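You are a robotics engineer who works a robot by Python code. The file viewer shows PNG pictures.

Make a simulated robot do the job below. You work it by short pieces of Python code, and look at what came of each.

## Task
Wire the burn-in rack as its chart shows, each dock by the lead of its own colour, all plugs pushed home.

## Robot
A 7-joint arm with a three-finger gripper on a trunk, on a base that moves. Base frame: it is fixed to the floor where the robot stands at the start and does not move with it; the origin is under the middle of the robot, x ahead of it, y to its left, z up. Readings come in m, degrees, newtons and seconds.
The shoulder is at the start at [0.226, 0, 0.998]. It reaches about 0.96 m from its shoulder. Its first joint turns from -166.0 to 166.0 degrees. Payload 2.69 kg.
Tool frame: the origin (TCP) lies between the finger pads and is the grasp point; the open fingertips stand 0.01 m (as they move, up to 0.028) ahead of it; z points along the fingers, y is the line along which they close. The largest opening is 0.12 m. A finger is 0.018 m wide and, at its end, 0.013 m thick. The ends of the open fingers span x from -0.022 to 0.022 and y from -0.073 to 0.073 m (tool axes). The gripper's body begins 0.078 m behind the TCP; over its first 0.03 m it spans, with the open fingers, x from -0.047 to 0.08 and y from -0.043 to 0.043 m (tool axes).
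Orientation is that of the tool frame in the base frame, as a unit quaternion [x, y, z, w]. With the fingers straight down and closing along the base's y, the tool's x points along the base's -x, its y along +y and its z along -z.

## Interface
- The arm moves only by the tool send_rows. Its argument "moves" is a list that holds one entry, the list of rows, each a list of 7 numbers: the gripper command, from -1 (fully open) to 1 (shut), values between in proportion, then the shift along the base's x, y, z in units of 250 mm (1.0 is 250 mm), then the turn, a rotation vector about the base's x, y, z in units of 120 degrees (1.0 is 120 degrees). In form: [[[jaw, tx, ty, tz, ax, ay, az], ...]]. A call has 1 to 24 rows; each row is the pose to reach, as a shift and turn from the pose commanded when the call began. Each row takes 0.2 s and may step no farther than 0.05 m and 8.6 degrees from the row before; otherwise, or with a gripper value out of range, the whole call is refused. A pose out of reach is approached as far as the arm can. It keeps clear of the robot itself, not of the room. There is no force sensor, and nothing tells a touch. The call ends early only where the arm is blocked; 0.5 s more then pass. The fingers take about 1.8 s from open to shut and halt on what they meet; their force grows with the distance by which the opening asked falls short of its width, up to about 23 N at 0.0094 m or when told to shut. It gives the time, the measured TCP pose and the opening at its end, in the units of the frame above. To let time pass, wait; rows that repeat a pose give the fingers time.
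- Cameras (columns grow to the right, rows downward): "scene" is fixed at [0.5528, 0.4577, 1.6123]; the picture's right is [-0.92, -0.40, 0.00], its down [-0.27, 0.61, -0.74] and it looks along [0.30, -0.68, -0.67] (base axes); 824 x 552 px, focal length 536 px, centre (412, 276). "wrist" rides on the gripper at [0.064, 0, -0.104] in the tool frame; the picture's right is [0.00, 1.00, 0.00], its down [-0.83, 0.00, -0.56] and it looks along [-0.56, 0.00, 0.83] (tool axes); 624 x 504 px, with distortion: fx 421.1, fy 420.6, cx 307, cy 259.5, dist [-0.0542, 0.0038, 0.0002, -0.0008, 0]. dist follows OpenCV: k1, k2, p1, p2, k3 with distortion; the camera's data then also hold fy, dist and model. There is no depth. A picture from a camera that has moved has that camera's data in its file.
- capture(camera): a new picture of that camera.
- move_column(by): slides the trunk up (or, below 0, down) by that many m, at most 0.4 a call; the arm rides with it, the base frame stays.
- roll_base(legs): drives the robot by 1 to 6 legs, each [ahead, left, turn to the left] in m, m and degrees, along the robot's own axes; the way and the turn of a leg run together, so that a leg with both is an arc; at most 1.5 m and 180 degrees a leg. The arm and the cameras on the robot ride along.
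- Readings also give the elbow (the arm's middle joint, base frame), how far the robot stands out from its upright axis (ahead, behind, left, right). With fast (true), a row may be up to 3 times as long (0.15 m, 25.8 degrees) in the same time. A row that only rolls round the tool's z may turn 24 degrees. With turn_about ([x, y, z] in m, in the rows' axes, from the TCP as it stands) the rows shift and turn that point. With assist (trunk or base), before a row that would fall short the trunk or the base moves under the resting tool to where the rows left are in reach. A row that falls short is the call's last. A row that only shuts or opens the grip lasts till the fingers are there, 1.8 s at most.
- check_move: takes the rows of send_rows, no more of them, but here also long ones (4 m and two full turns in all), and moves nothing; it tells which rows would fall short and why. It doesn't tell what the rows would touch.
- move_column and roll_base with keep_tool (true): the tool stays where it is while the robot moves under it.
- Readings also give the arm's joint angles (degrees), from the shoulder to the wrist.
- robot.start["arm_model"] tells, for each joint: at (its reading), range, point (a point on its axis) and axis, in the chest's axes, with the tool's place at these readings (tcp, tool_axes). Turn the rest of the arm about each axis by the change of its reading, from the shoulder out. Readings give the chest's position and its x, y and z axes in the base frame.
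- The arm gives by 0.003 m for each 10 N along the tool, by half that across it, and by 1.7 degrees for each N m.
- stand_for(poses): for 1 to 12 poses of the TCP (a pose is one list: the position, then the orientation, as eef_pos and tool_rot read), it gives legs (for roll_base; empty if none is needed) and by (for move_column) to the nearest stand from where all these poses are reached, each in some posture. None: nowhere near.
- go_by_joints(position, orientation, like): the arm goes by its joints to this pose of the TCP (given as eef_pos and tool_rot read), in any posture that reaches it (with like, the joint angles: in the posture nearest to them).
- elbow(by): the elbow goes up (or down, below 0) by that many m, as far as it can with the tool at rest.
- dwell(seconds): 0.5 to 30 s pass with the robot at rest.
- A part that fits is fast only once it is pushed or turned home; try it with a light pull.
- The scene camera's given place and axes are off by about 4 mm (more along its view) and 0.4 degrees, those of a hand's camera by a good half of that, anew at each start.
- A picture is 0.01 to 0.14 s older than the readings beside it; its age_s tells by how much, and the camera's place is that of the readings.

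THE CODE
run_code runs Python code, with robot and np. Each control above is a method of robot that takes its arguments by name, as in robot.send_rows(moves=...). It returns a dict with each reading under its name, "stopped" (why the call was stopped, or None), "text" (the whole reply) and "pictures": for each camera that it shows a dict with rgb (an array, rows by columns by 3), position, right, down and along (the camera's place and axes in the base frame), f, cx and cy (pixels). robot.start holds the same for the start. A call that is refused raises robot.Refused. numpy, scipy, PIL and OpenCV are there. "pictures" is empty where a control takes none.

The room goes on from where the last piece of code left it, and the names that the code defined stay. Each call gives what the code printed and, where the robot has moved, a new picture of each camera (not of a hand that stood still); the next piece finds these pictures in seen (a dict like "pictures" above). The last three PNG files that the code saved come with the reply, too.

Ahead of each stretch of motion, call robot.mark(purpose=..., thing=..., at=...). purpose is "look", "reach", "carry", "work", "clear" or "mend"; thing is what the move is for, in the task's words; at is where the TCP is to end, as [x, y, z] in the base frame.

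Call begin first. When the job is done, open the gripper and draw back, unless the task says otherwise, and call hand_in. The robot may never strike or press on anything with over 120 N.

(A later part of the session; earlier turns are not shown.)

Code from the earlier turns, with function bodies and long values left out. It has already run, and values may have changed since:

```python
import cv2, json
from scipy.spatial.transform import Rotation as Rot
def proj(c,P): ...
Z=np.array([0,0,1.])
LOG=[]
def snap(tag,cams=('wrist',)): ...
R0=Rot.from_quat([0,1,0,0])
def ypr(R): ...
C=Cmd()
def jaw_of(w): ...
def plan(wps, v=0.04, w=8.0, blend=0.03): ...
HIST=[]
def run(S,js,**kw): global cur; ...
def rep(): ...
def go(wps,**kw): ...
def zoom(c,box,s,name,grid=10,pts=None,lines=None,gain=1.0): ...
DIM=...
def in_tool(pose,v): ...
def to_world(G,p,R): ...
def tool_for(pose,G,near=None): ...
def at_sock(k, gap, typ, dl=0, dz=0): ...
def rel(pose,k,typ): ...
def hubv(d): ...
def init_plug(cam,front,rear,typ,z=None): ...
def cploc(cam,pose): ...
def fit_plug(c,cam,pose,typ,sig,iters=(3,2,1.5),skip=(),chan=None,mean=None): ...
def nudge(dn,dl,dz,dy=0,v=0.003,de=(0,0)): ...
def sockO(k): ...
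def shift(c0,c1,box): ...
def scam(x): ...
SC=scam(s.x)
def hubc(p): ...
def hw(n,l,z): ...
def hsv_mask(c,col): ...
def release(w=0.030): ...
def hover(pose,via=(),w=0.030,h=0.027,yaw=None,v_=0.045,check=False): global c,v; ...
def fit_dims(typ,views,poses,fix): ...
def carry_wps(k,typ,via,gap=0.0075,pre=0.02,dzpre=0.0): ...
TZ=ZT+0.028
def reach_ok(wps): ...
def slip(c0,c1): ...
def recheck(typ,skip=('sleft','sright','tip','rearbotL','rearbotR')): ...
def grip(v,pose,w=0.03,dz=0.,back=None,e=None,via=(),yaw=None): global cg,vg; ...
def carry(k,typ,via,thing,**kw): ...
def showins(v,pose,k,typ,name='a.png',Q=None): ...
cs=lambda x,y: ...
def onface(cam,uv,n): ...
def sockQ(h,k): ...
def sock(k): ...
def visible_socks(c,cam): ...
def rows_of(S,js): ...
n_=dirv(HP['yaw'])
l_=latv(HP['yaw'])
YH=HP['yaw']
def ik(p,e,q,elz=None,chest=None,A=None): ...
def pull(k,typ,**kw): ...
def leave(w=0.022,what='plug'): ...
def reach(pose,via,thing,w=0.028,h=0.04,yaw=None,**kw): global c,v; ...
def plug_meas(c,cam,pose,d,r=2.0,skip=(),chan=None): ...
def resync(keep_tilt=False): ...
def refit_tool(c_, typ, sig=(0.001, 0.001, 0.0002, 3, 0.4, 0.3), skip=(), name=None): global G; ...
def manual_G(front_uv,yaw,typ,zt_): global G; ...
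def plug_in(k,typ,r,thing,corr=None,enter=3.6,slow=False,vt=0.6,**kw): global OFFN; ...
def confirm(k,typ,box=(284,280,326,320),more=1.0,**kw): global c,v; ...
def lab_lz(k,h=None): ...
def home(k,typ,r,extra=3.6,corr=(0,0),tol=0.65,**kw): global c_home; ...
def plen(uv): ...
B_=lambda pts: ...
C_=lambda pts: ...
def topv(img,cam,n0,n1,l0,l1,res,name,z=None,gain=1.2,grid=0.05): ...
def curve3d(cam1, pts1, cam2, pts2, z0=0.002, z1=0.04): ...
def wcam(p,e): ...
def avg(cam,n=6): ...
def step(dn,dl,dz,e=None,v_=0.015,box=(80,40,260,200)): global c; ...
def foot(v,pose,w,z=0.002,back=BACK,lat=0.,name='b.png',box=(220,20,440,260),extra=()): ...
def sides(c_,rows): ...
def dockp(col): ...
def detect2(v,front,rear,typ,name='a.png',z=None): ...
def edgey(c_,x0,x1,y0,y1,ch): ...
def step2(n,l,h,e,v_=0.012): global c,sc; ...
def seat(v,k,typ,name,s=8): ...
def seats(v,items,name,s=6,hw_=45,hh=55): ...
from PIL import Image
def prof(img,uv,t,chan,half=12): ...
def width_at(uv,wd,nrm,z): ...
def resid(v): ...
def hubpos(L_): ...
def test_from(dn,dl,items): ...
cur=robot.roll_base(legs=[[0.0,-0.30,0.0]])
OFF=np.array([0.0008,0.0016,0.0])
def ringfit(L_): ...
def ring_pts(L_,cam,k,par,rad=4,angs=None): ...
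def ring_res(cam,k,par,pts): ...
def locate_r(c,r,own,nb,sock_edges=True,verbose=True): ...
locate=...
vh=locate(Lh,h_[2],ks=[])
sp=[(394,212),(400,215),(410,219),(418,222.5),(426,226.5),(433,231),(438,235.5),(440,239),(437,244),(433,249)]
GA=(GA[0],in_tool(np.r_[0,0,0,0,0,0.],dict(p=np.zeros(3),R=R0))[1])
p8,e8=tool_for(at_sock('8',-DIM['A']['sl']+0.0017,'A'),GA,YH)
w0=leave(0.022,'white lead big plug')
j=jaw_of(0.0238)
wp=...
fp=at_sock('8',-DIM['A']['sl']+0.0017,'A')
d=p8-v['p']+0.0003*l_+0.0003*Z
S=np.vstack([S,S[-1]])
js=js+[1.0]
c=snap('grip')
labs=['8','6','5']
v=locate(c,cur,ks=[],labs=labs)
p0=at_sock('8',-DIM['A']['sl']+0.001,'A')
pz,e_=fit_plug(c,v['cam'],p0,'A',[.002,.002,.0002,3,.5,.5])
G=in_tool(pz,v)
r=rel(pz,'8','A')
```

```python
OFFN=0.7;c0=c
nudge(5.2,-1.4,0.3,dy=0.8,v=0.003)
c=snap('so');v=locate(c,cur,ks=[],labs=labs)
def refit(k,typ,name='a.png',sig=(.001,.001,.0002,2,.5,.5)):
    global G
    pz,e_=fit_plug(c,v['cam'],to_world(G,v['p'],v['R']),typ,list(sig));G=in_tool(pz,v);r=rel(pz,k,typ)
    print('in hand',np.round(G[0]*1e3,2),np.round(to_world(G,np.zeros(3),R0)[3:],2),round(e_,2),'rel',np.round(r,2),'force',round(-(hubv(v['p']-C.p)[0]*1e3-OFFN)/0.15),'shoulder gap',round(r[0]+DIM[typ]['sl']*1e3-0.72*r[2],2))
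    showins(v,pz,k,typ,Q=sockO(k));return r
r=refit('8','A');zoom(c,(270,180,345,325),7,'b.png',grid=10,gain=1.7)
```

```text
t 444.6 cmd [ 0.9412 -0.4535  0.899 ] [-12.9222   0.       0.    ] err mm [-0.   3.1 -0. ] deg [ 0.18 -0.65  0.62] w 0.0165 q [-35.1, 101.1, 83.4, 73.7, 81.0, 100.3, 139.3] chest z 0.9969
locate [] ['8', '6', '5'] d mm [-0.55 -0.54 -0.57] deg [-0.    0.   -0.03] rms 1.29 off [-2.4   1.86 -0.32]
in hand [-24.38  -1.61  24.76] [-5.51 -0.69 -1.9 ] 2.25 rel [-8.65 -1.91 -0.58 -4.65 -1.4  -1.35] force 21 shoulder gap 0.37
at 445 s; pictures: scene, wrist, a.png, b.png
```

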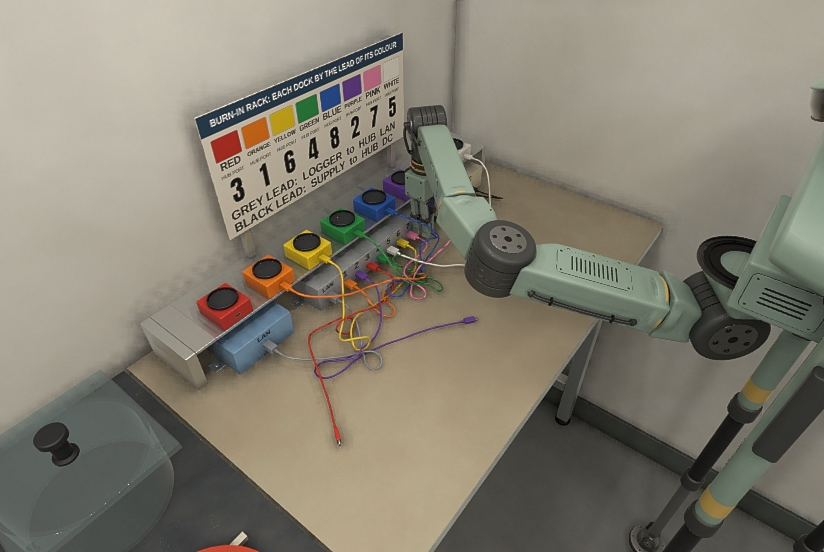

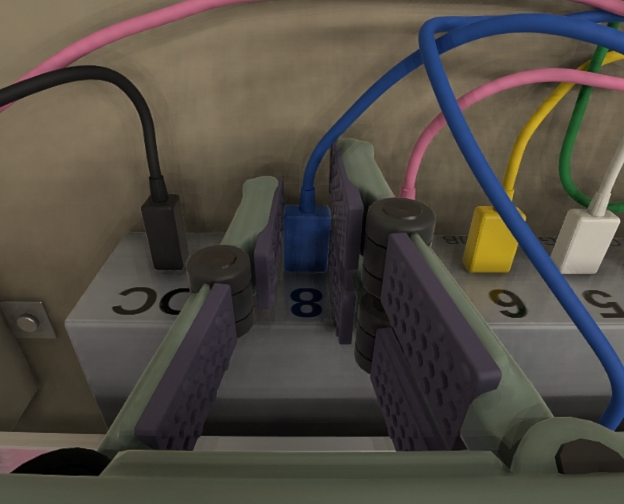

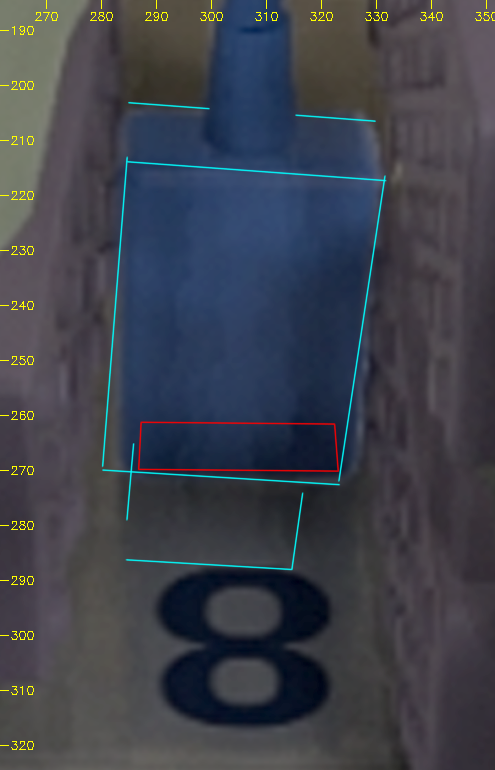

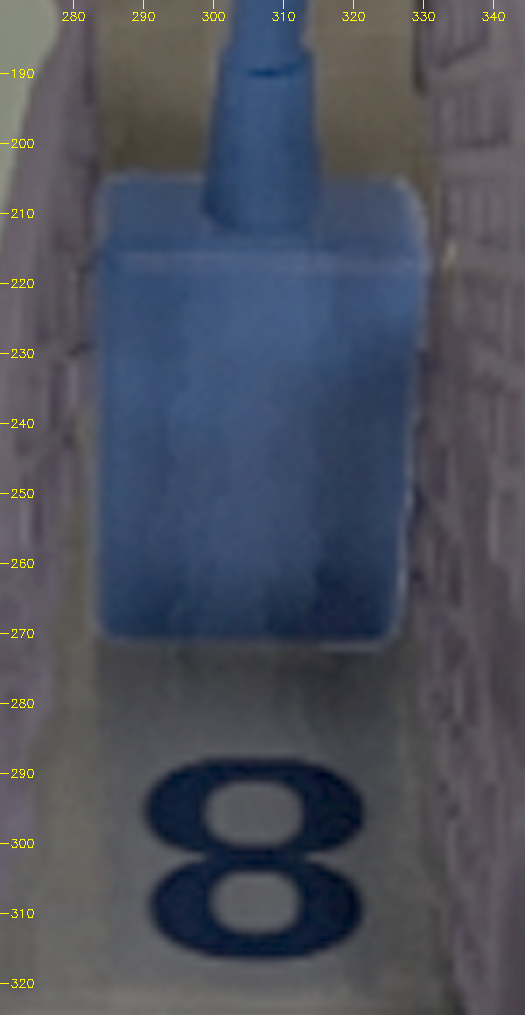

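```python
G=(np.array([-0.0246,-0.0003,0.0252]),GA[1])
r=confirm('8','A',box=(284,282,326,320),more=0.9,ks=[],labs=labs)
zoom(c,(270,180,345,325),7,'b.png',grid=10,gain=1.7)
s_=avg('scene',6);zoom(s_,(452,305,492,335),18,'c.png',grid=5,gain=1.1)
```

```text
t 444.8 cmd [ 0.9421 -0.4537  0.899 ] [-12.9222   0.       0.    ] err mm [-0.9  3.3 -0. ] deg [ 0.18 -0.65  0.62] w 0.0165 q [-35.1, 101.1, 83.4, 73.7, 81.0, 100.3, 139.2] chest z 0.9969
locate [] ['8', '6', '5'] d mm [-0.43 -0.47 -0.62] deg [-0.03  0.01  0.  ] rms 1.11 off [-3.19  1.9  -0.35]
t 445.4 cmd [ 0.9374 -0.4525  0.899 ] [-12.9222   0.       0.    ] err mm [ 3.6  2.1 -0.2] deg [ 0.18 -0.16  0.44] w 0.0165 q [-35.6, 101.1, 83.3, 74.7, 81.2, 99.8, 138.8] chest z 0.9963
locate [] ['8', '6', '5'] d mm [-0.18  0.21 -0.03] deg [ 0.   -0.   -0.03] rms 1.32 off [ 1.48  1.93 -0.41]
gap,lat,vert,yaw,pitch,roll [-8.99  0.22 -0.7   0.85 -0.16  0.44]
pull 5 N; shoulder gap 0.12
face shift px: pressed [ 0.06 -0.29] pulled [0.03 0.08]
at 445 s; pictures: scene, wrist, a.png, b.png, c.png
```

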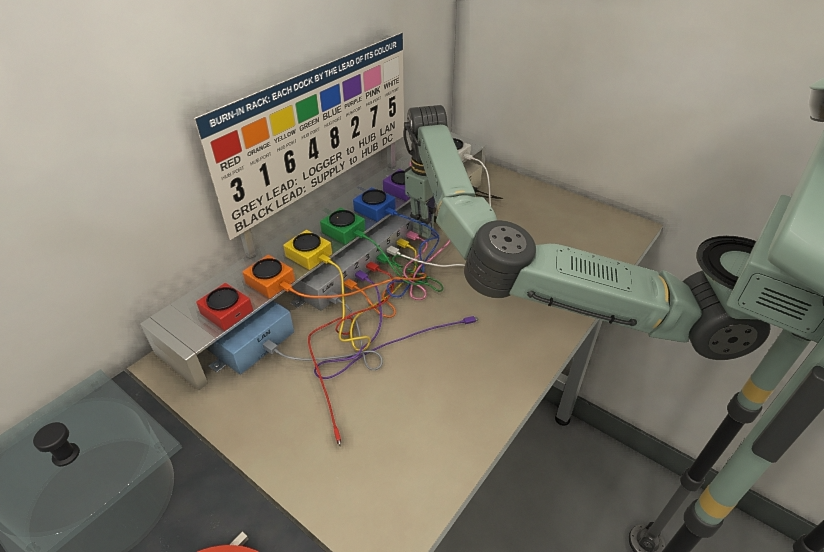

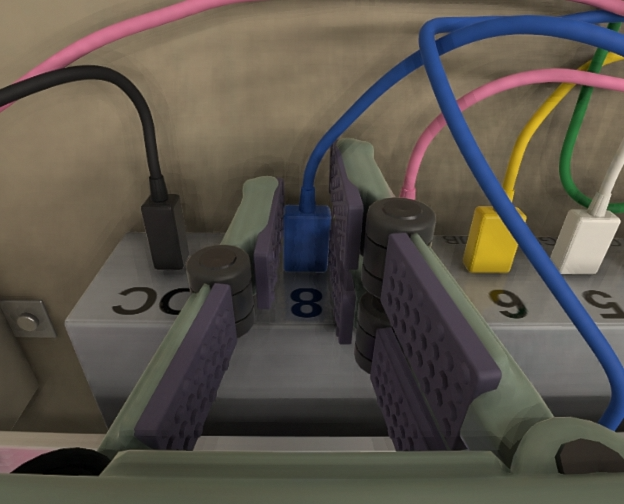

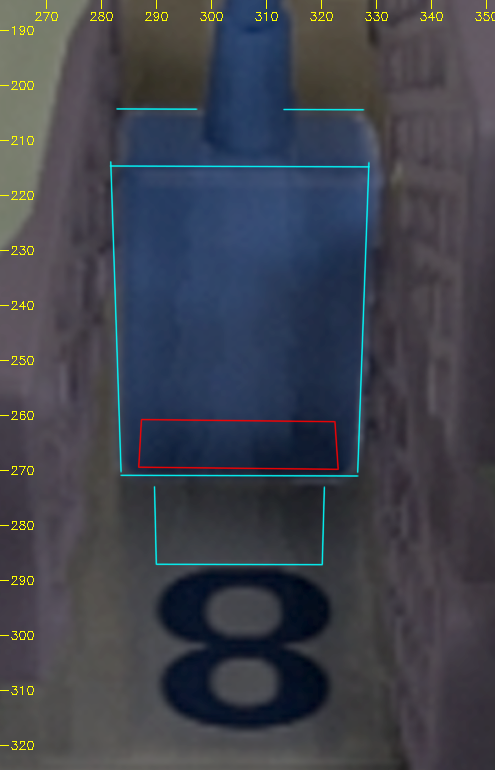

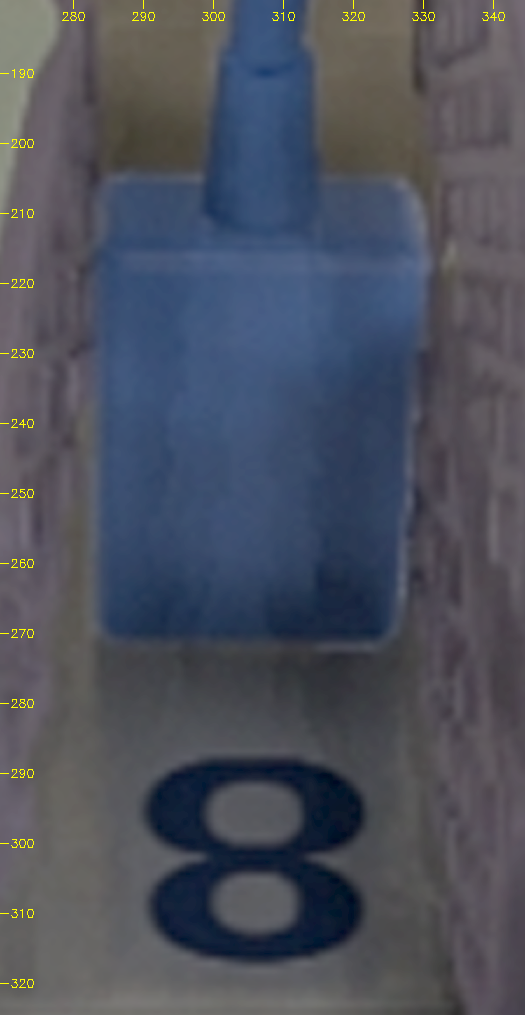

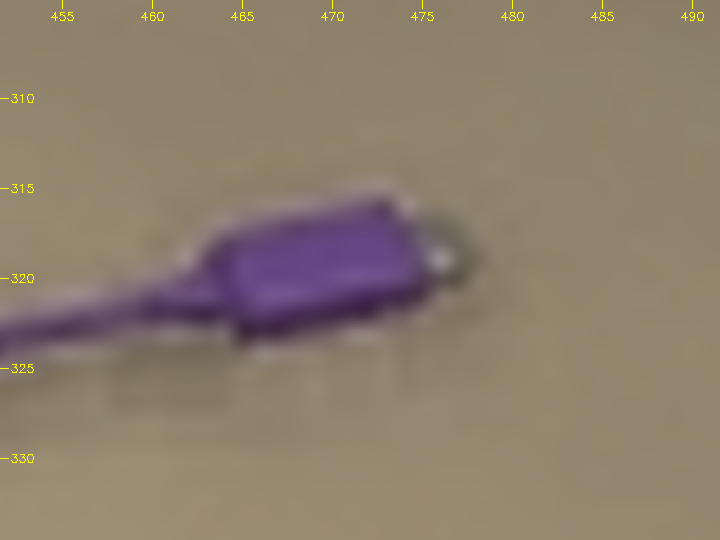

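```python
w0=leave(0.022,'blue lead big plug')
c=avg('wrist',6);v=locate(c,cur,ks=[],labs=labs)
seats(v,[('DC','D'),('8','A'),('6','A'),('5','A')],'a.png',s=4.5,hw_=38,hh=50)
pose=init_plug(SC,(474.2,317.8),(464.3,319.6),'C');print(pose,hubc(pose))
```

```text
locate [] ['8', '6', '5'] d mm [ 0.37 -0.24  0.19] deg [ 0.01 -0.   -0.07] rms 0.71 off [ 2.09  0.8  -0.49]
[   0.7507   -0.2521    0.8521 -142.0631    0.        0.    ] [-0.2542  0.0297 -0.022 ]
at 446 s; pictures: scene, wrist, a.png
```

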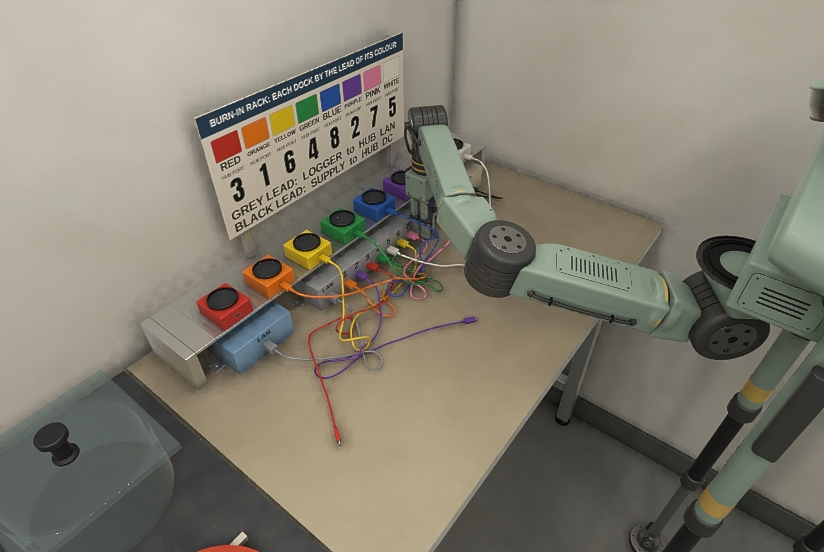

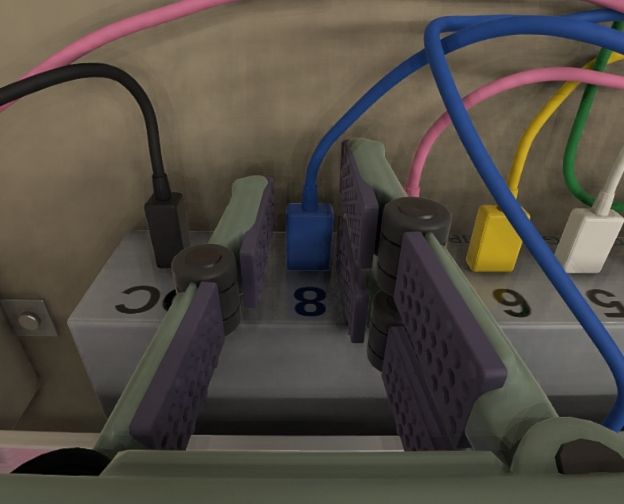

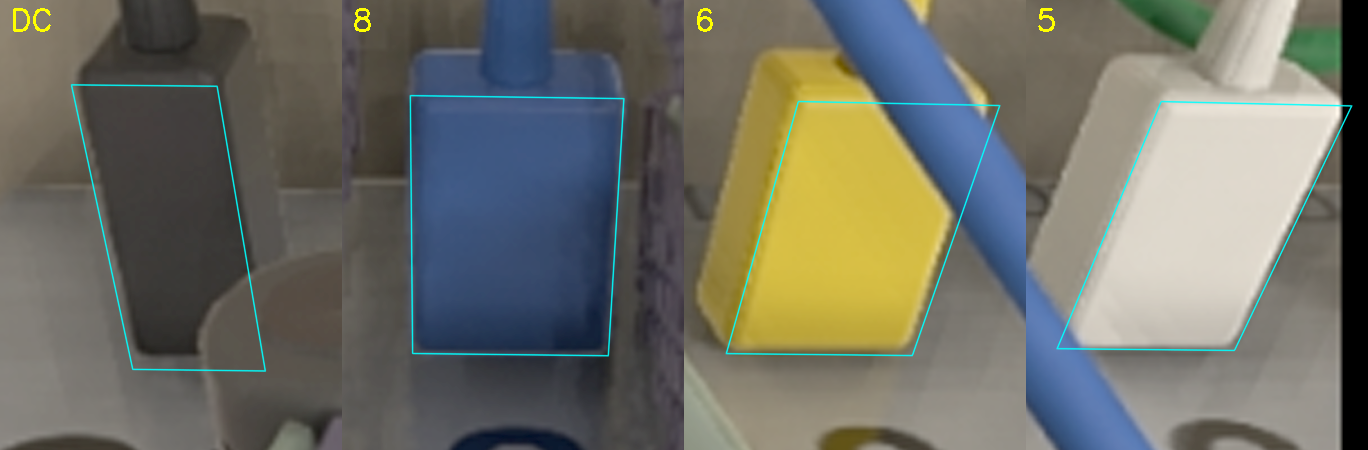

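```python
print(DIM['D'])
ids=[i for i,L_ in enumerate(LOG) if L_['cam']=='wrist' and abs(hubpos(L_)[1]+0.168)<0.005 and hubpos(L_)[0]>-0.05];print([(i,LOG[i]['tag'],np.round(hubpos(LOG[i]),4)) for i in ids])
ids2=[i for i,L_ in enumerate(LOG) if L_['cam']=='wrist' and abs(hubpos(L_)[1]+0.33)<0.005 and hubpos(L_)[0]>-0.05 and hubpos(L_)[2]<0.05];print([(i,LOG[i]['tag'],np.round(hubpos(LOG[i]),4)) for i in ids2])
def vof(i,**kw):
    L_=LOG[i];h_=min(HIST,key=lambda h:np.linalg.norm(np.array(h[2]['eef_pos'])-np.array(L_['eef_pos'])));return locate(L_,h_[2],**kw)
vv=vof(ids[-1]);seats(vv,[('DC','D')],'a.png',s=8,hw_=38,hh=60)
vv=vof(ids2[-1]);seats(vv,[('SUP','D')],'b.png',s=8,hw_=38,hh=60)
```

```text
{'L': 0.0252, 'W': 0.0106, 'H': 0.0106, 'sl': 0.009500000000001695, 'sw': 0.0055, 'sh': 0.00020000667637254166}
[(65, 'so', array([-0.0413, -0.1681,  0.0245])), (66, 'so', array([-0.0349, -0.1693,  0.0231])), (67, 'so', array([-0.0303, -0.1675,  0.024 ])), (68, 'so', array([-0.0237, -0.169 ,  0.0237])), (69, 'so', array([-0.0237, -0.169 ,  0.0237])), (70, 'so', array([-0.0238, -0.1688,  0.0234]))]
[(74, 'so', array([-0.0413, -0.3293,  0.0232])), (75, 'so', array([-0.0308, -0.3304,  0.0231])), (76, 'so', array([-0.0291, -0.3302,  0.0243])), (77, 'so', array([-0.0257, -0.331 ,  0.0245])), (79, 'so', array([-0.0257, -0.331 ,  0.0245])), (80, 'so', array([-0.0301, -0.3294,  0.0252])), (82, 'so', array([-0.0267, -0.3292,  0.0236])), (83, 'so', array([-0.0264, -0.3292,  0.0237])), (84, 'so', array([-0.0263, -0.3291,  0.0238])), (85, 'so', array([-0.0267, -0.329 ,  0.0233]))]
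locate [] ['7'] d mm [-0.24  0.32 -0.06] deg [-0.  0.  0.] rms 0.02 off [  1.47 -47.16  -0.76]
locate [] ['SUP'] d mm [-0.06 -0.13 -0.03] deg [-0.  0. -0.] rms 0.02 off [  -1.12 -208.99   -1.27]
at 446 s; pictures: a.png, b.png
```

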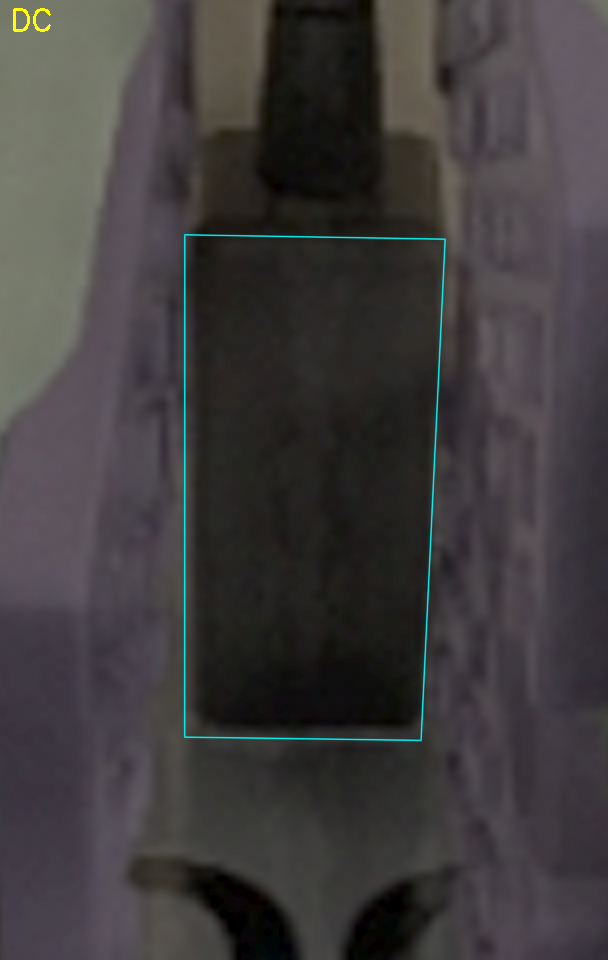

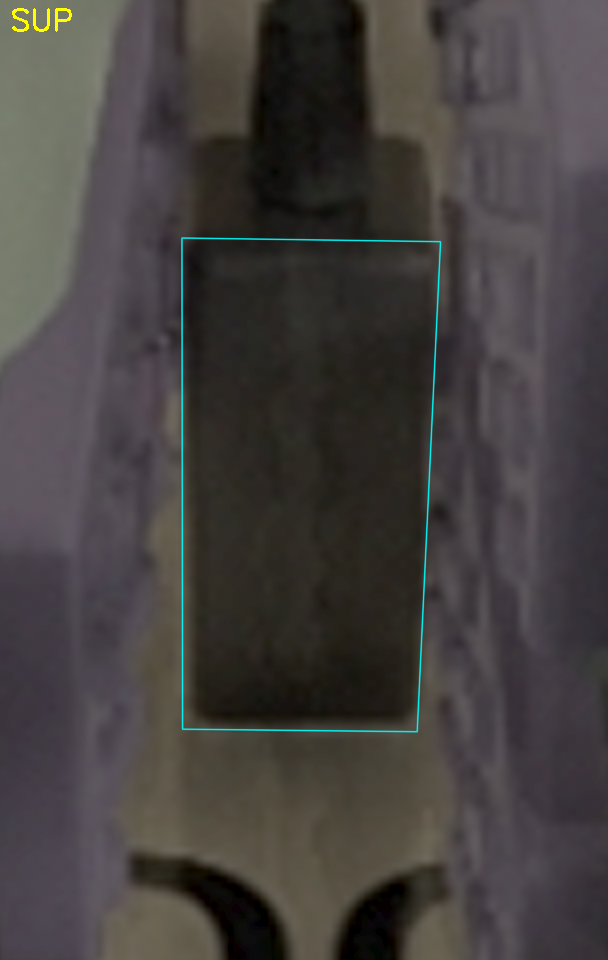

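```python
def facemap(vv,k,name=None,dn=0.0,h=None,res=0.00005):
    # picture rectified onto the hub face plane around socket k (rows: height, columns: l)
    s=sock(k);zs=np.arange(0.022,-0.012,-res);ls=np.arange(0.016,-0.016,-res);LL,ZZ=np.meshgrid(ls,zs)
    P_=s[:3]+LL[...,None]*l_+ZZ[...,None]*Z
    uv=proj(vv['cam'],P_.reshape(-1,3)).astype(np.float32).reshape(*LL.shape,2)
    im=cv2.remap(vv['c']['rgb'],uv[...,0],uv[...,1],cv2.INTER_CUBIC);im=np.ascontiguousarray(np.uint8(255*(im/255.)**(1/1.7)))
    for z in range(-10,22,2):
        Y=int((0.022-z*1e-3)/res);cv2.line(im,(0,Y),(14,Y),(255,255,0),1);cv2.putText(im,str(z),(16,Y+4),0,0.45,(255,255,0),1)
    return im
ilast=[i for i,L_ in enumerate(LOG) if L_['cam']=='wrist' and L_['tag']=='so'][-1]
v1=vof(ids[-1]);v2=vof(ilast,ks=[],labs=labs)
Image.fromarray(np.hstack([facemap(v1,'DC'),facemap(v2,'DC')])).save('a.png')
```

```text
locate [] ['7'] d mm [-0.24  0.32 -0.06] deg [-0.  0.  0.] rms 0.02 off [  1.47 -47.16  -0.76]
locate [] ['8', '6', '5'] d mm [-0.18  0.21 -0.03] deg [ 0.   -0.   -0.03] rms 1.32 off [ 1.48  1.93 -0.41]
at 446 s; pictures: a.png
```

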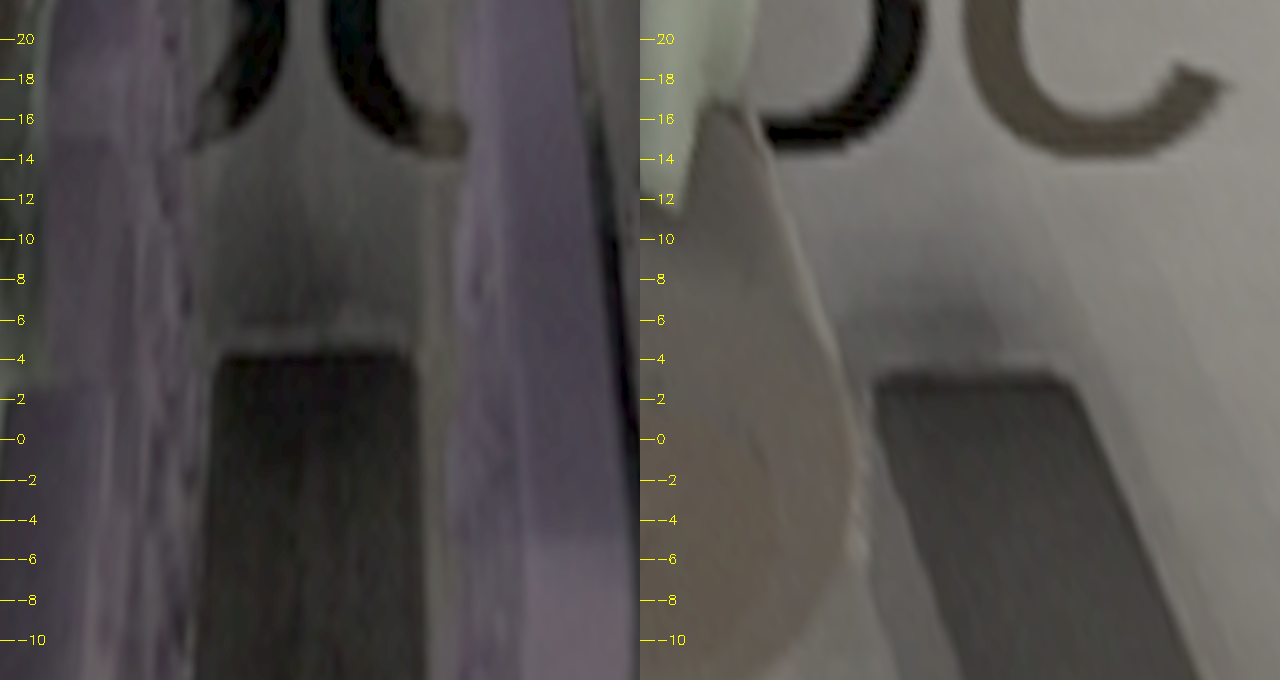

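```python
GD=(np.array([-0.0244,-0.0002,0.0243]),GA[1])
pD,eD=tool_for(at_sock('DC',-DIM['D']['sl']+0.0012,'D'),GD,YH);print(hubc(pD),eD)
off=np.array([0.0008,0.0014,0.0003]);j=jaw_of(0.022)
wp=[(C.p-0.002*n_+0.02*Z+0.001*l_,C.e.copy(),j,0.015),(pD-off+0.022*Z,[YH,0,0],j,0.025),(pD-off,[YH,0,0],j,0.012)]
assert reach_ok(wp+[(pD+0.01*n_,[YH,0,0],1)])
robot.mark(purpose='mend',thing='black lead plug, crept out of hub DC',at=[float(x) for x in pD])
go(wp,v=0.046,w=8.3)
c=snap('hover');v=locate(c,cur,ks=[]);resid(v);print(hubv(v['p']-pD)*1e3,ypr(v['R']))
seats(v,[('DC','D')],'a.png',s=7,hw_=50,hh=60)
```

```text
[-0.0256 -0.168   0.0243] [-13.6222  -0.       0.    ]
t 447.7 cmd [ 0.9255 -0.4995  0.898 ] [-13.6222   0.       0.    ] err mm [ 1.1  1.5 -0.5] deg [ 0.41 -0.18  0.56] w 0.022 q [-30.6, 101.4, 83.8, 73.9, 81.0, 99.5, 135.0] chest z 0.9963
locate [] ['7', 'DC'] d mm [0.12 0.08 0.18] deg [ 0.02 -0.   -0.02] rms 0.34 off [ 1.02  1.45 -0.08]
[]
['7', 'DC'] [ 0.   0.3  0.  -0.6]
[ 0.5742 -0.0965 -0.3829] [-13.232   -0.1799   0.5742]
at 448 s; pictures: scene, wrist, a.png
```

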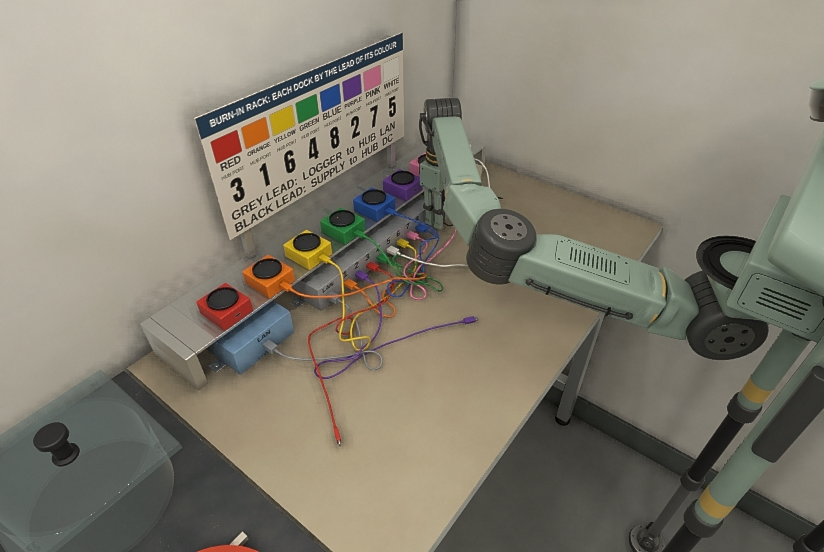

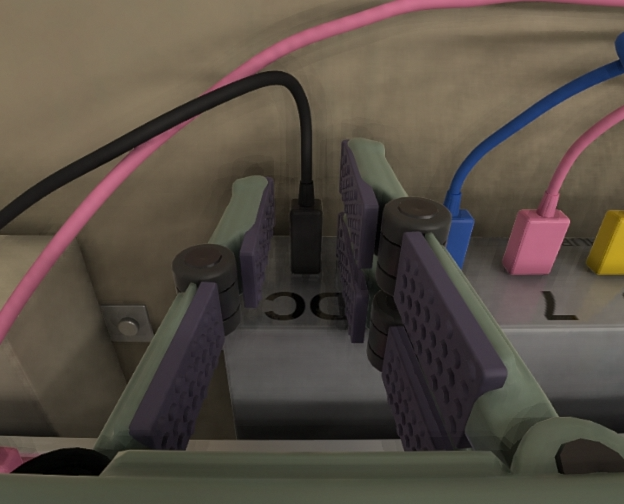

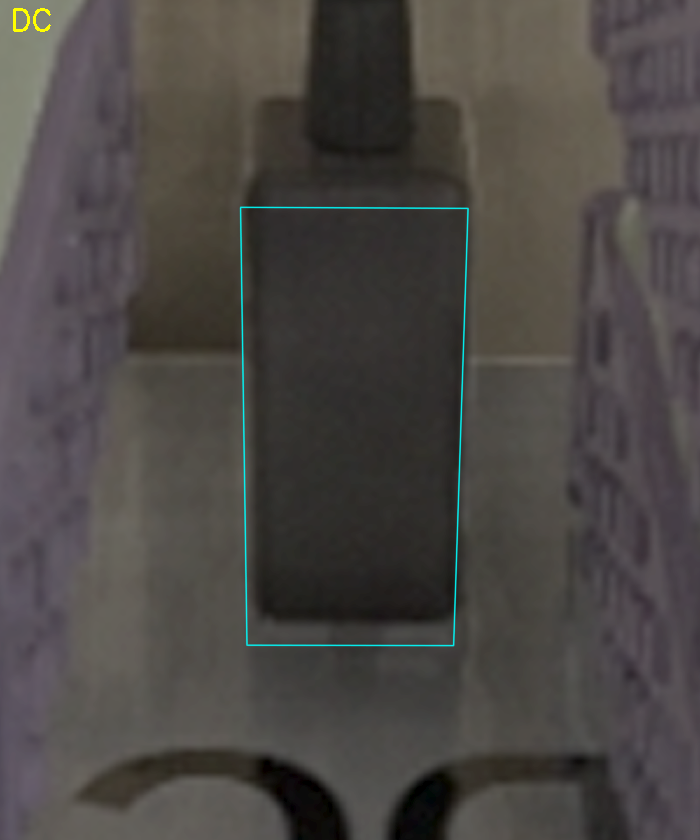

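```python
run(np.r_[[np.r_[C.p,C.e]]],[1.0]);rep()
labs=['7','DC'];c=snap('so');v=locate(c,cur,ks=[],labs=labs);c0=c;va=v;OFFN=hubv(v['p']-C.p)[0]*1e3-0.3
nudge(4.8,0,0.1,v=0.003);c=snap('so');v=locate(c,cur,ks=[],labs=labs);vb=v
print('force',round(-(hubv(v['p']-C.p)[0]*1e3-OFFN)/0.15),'label shift px',np.round(shift(c0,c,(284,284,326,320)),2),'plug shift',np.round(shift(c0,c,(290,180,322,215)),2))
Image.fromarray(np.hstack([facemap(va,'DC'),facemap(vb,'DC')])).save('a.png')
```

```text
t 448.5 cmd [ 0.9255 -0.4995  0.898 ] [-13.6222   0.       0.    ] err mm [ 1.2  1.7 -0.4] deg [-0.04 -0.28  0.43] w 0.0113 q [-30.6, 101.3, 83.8, 73.9, 81.0, 99.5, 135.5] chest z 0.9963
locate [] ['7'] d mm [ 0.45 -0.03  0.43] deg [ 0. -0. -0.] rms 0.03 off [ 1.04  1.78 -0.15]
t 449.3 cmd [ 0.9302 -0.5006  0.8981] [-13.6222   0.       0.    ] err mm [-1.8  2.8 -0.5] deg [-0.15 -0.88  0.59] w 0.0113 q [-30.0, 101.3, 83.9, 72.7, 80.8, 100.0, 136.2] chest z 0.996
locate [] ['7'] d mm [0.02 0.08 0.07] deg [ 0. -0.  0.] rms 0.01 off [-3.11  1.68  0.09]
force 26 label shift px [-0.18 -2.06] plug shift [0.1  0.11]
at 449 s; pictures: scene, wrist, a.png
```

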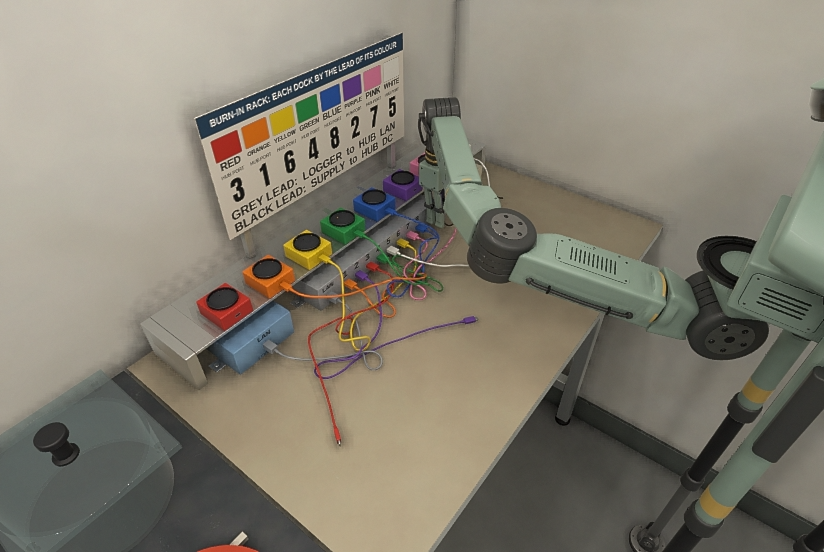

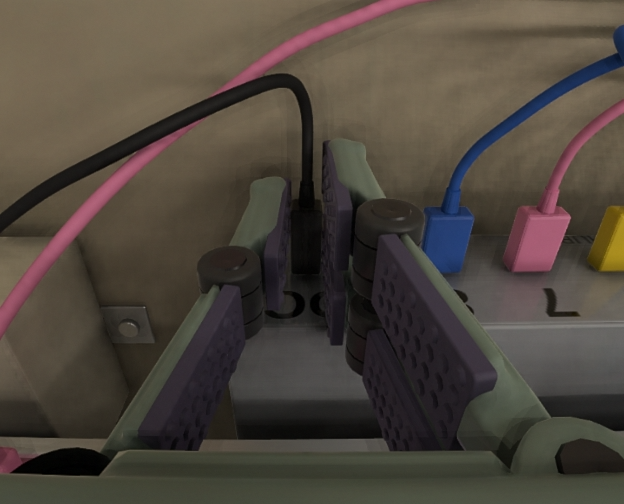

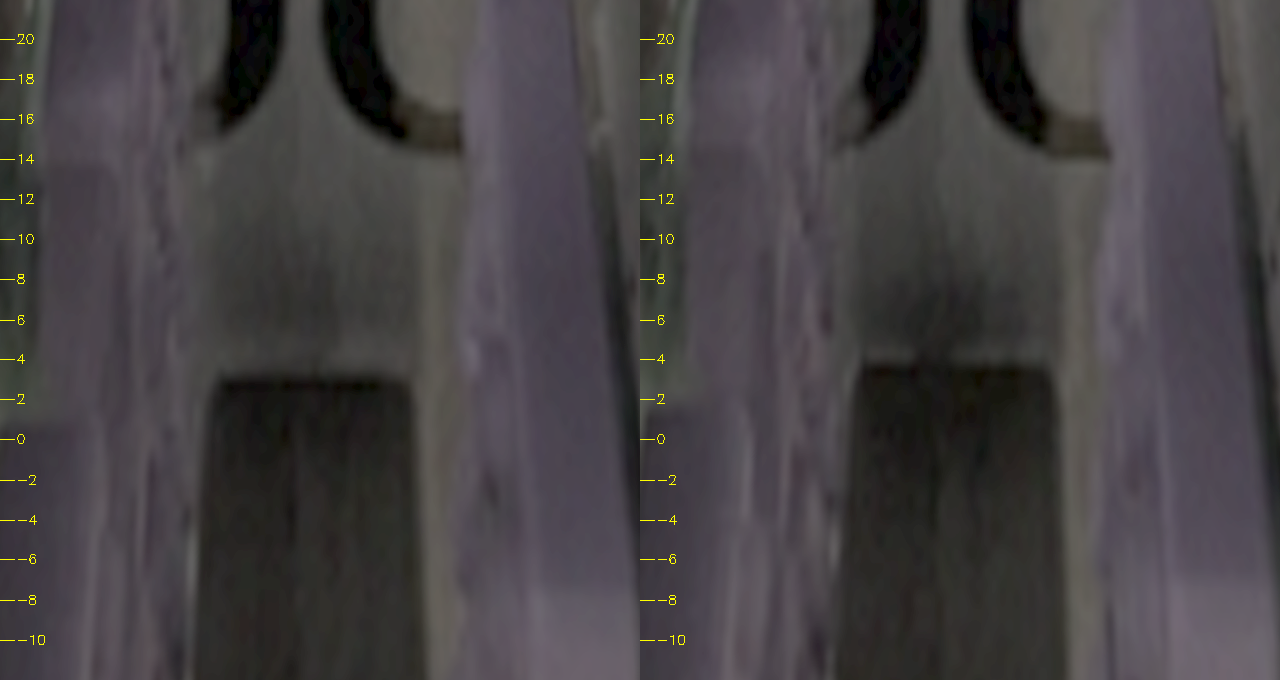

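```python
c1=c;nudge(1.0,0,0.1,v=0.003);c=snap('so');v=locate(c,cur,ks=[],labs=labs)
print('force',round(-(hubv(v['p']-C.p)[0]*1e3-OFFN)/0.15),'label shift px',np.round(shift(c1,c,(284,284,326,320)),2),'plug shift',np.round(shift(c1,c,(290,180,322,215)),2))
a=zoom(LOG[68],(280,180,335,310),7,None,grid=10,gain=1.9);b=zoom(c,(280,180,335,310),7,None,grid=10,gain=1.9);d=zoom(LOG[84],(280,180,335,310),7,None,grid=10,gain=1.9)
Image.fromarray(np.hstack([a,b,d])).save('a.png')
```

```text
t 449.7 cmd [ 0.9312 -0.5008  0.8982] [-13.6222   0.       0.    ] err mm [-2.7  2.9 -0.4] deg [-0.04 -0.99  0.57] w 0.0113 q [-29.8, 101.3, 84.0, 72.2, 80.7, 100.2, 136.4] chest z 0.9961
locate [] ['7'] d mm [ 0.61 -0.54  0.2 ] deg [ 0.   -0.   -0.01] rms 0.04 off [-3.49  1.84 -0.18]
force 28 label shift px [-0.12 -0.58] plug shift [-0.03  0.02]
at 450 s; pictures: scene, wrist, a.png
```

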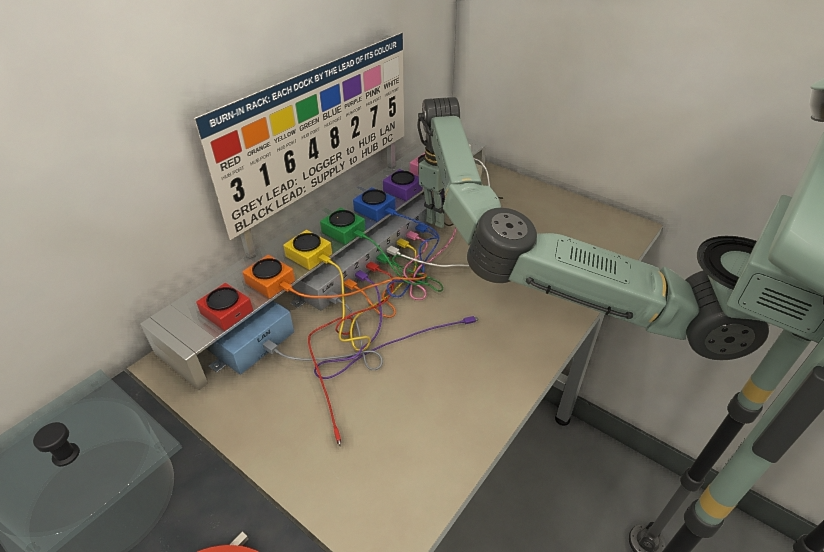

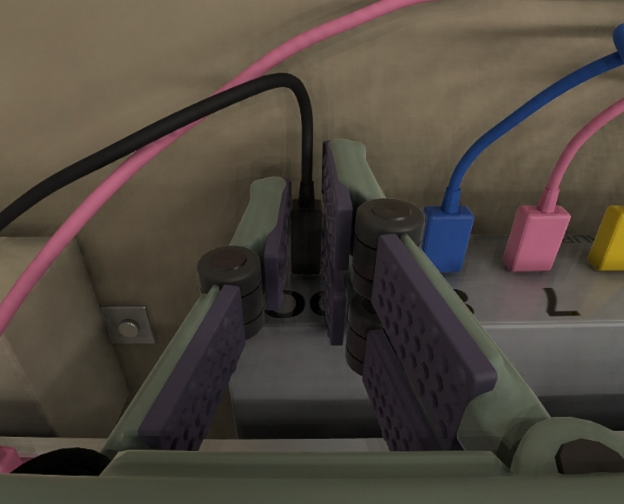

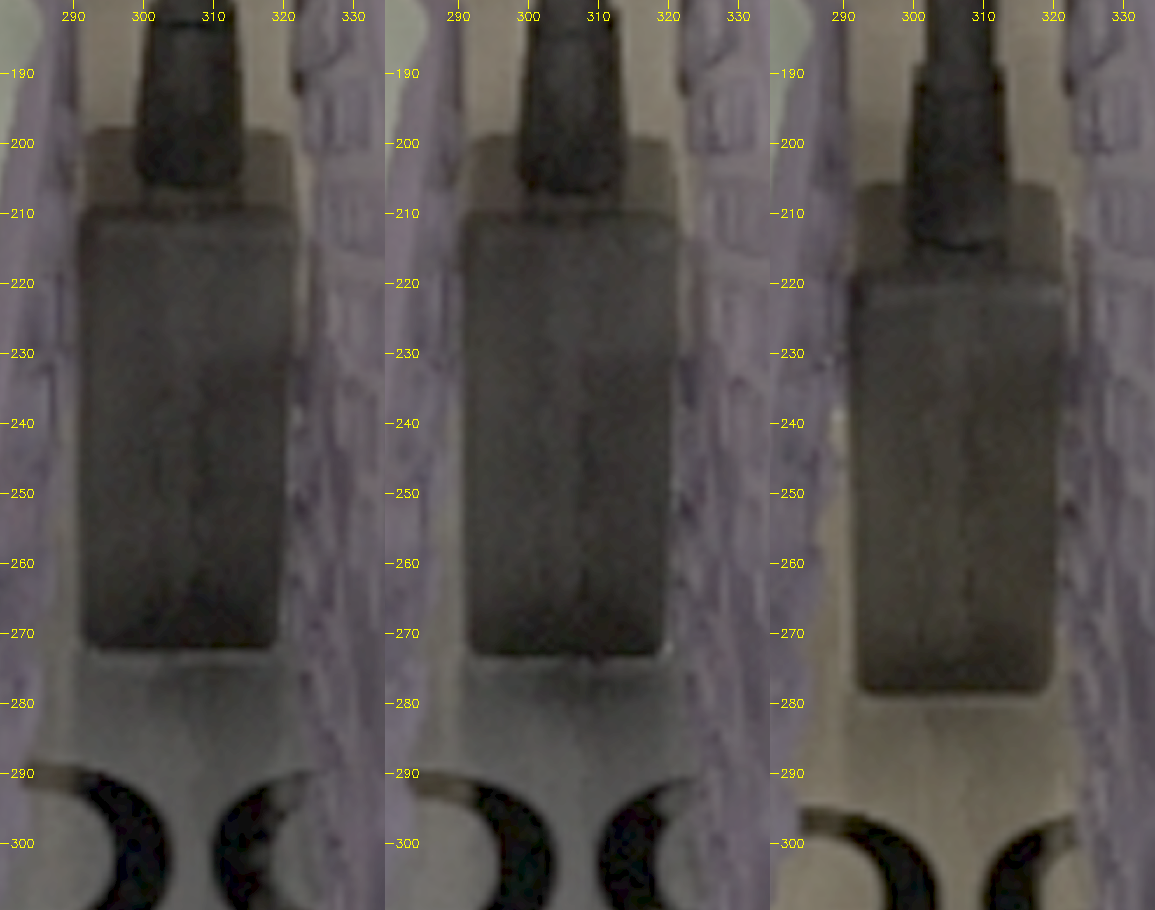

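```python
c1=c;lag=hubv(v['p']-C.p)[0]*1e3-OFFN;nudge(lag-1.0,0,0,v=0.004);c=snap('so');v=locate(c,cur,ks=[],labs=labs)
print('pull',round((hubv(v['p']-C.p)[0]*1e3-OFFN)/0.15),'label shift px',np.round(shift(c1,c,(284,284,326,320)),2))
pose=init_plug(SC,(474.2,317.8),(464.3,319.6),'C');yw=pose[3]%360
s_=avg('scene',6);topv(s_,SC,-0.48,0.05,-0.45,0.52,0.0008,'c.png')
```

```text
t 450.3 cmd [ 0.9261 -0.4996  0.8982] [-13.6222   0.       0.    ] err mm [ 2.1  1.8 -0.8] deg [-0.04 -0.31  0.66] w 0.0113 q [-30.4, 101.3, 83.8, 73.4, 80.9, 99.6, 135.8] chest z 0.9966
locate [] ['7'] d mm [ 0.12 -0.08  0.08] deg [ 0. -0. -0.] rms 0.01 off [ 1.55  1.85 -0.57]
pull 5 label shift px [0.04 0.24]
at 450 s; pictures: scene, wrist, c.png
```

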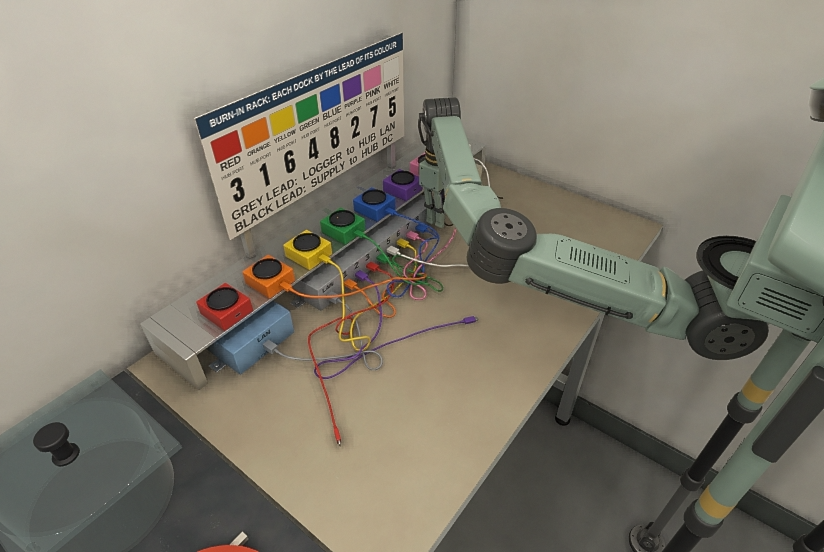

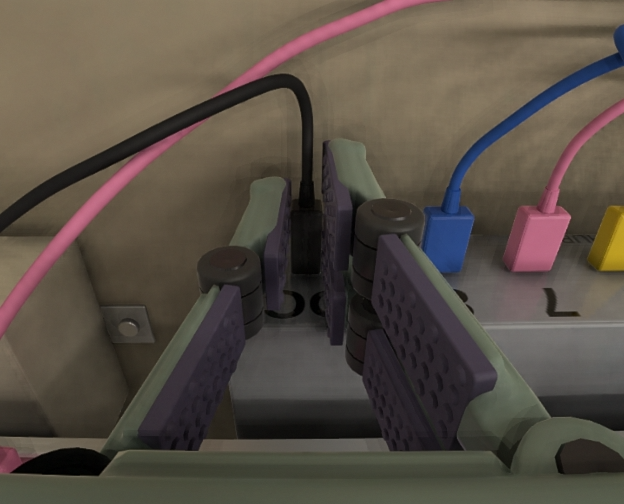

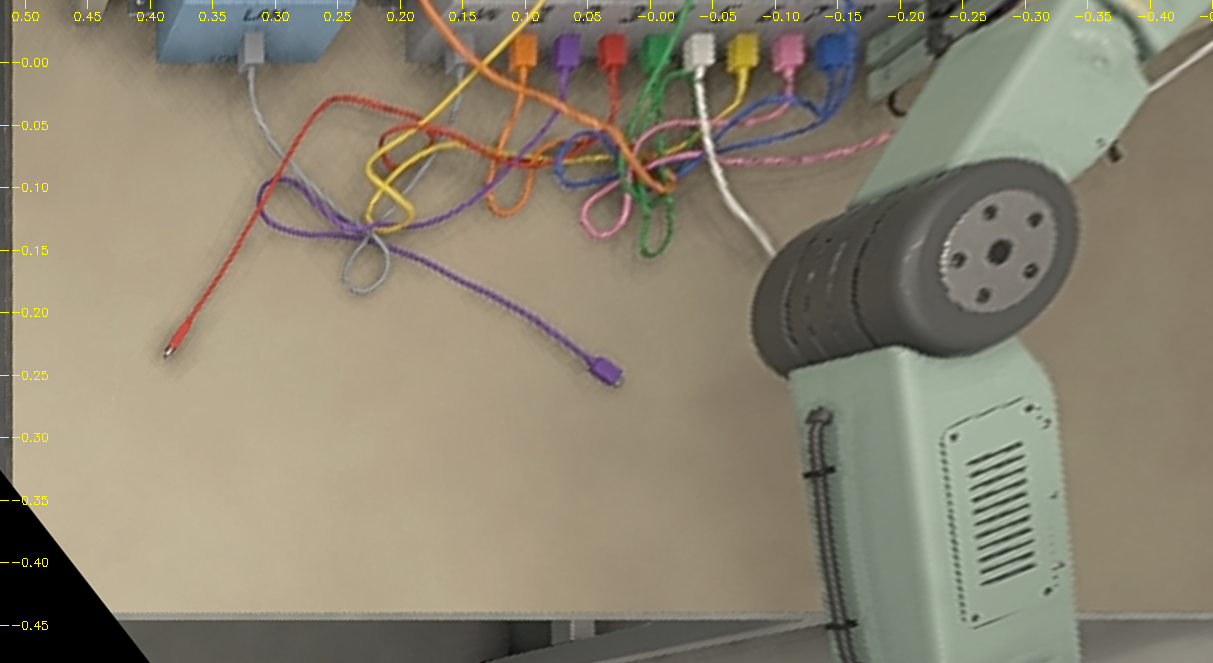

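```python
w0=leave(0.02,'black lead plug')
j=jaw_of(0.025)
via0=[w0,(hw(-0.036,-0.166,TZ+0.085),[YH,0,0],j),(hw(-0.10,-0.13,TZ+0.135),[35,0,0],j),(hw(-0.21,0.0,TZ+0.10),[165,0,0],j)]
reach(pose,via0,'purple lead small plug',w=0.025,h=0.035,yaw=yw)
zoom(c,(240,120,380,280),6,'a.png',grid=10,gain=1.2)
```

```text
t 455.7 cmd [ 0.769  -0.2388  0.9122] [217.9369   0.       0.    ] err mm [3.4 3.3 0.2] deg [ 0.13 -0.1   0.4 ] w 0.0251 q [-83.0, 107.9, 77.0, 117.0, 68.3, 92.5, -88.3] chest z 0.9976
locate [] [] d mm [0. 0. 0.] deg [0. 0. 0.] rms 0.0 off [ 1.85  3.07 -0.32]
at 456 s; pictures: scene, wrist, a.png
```

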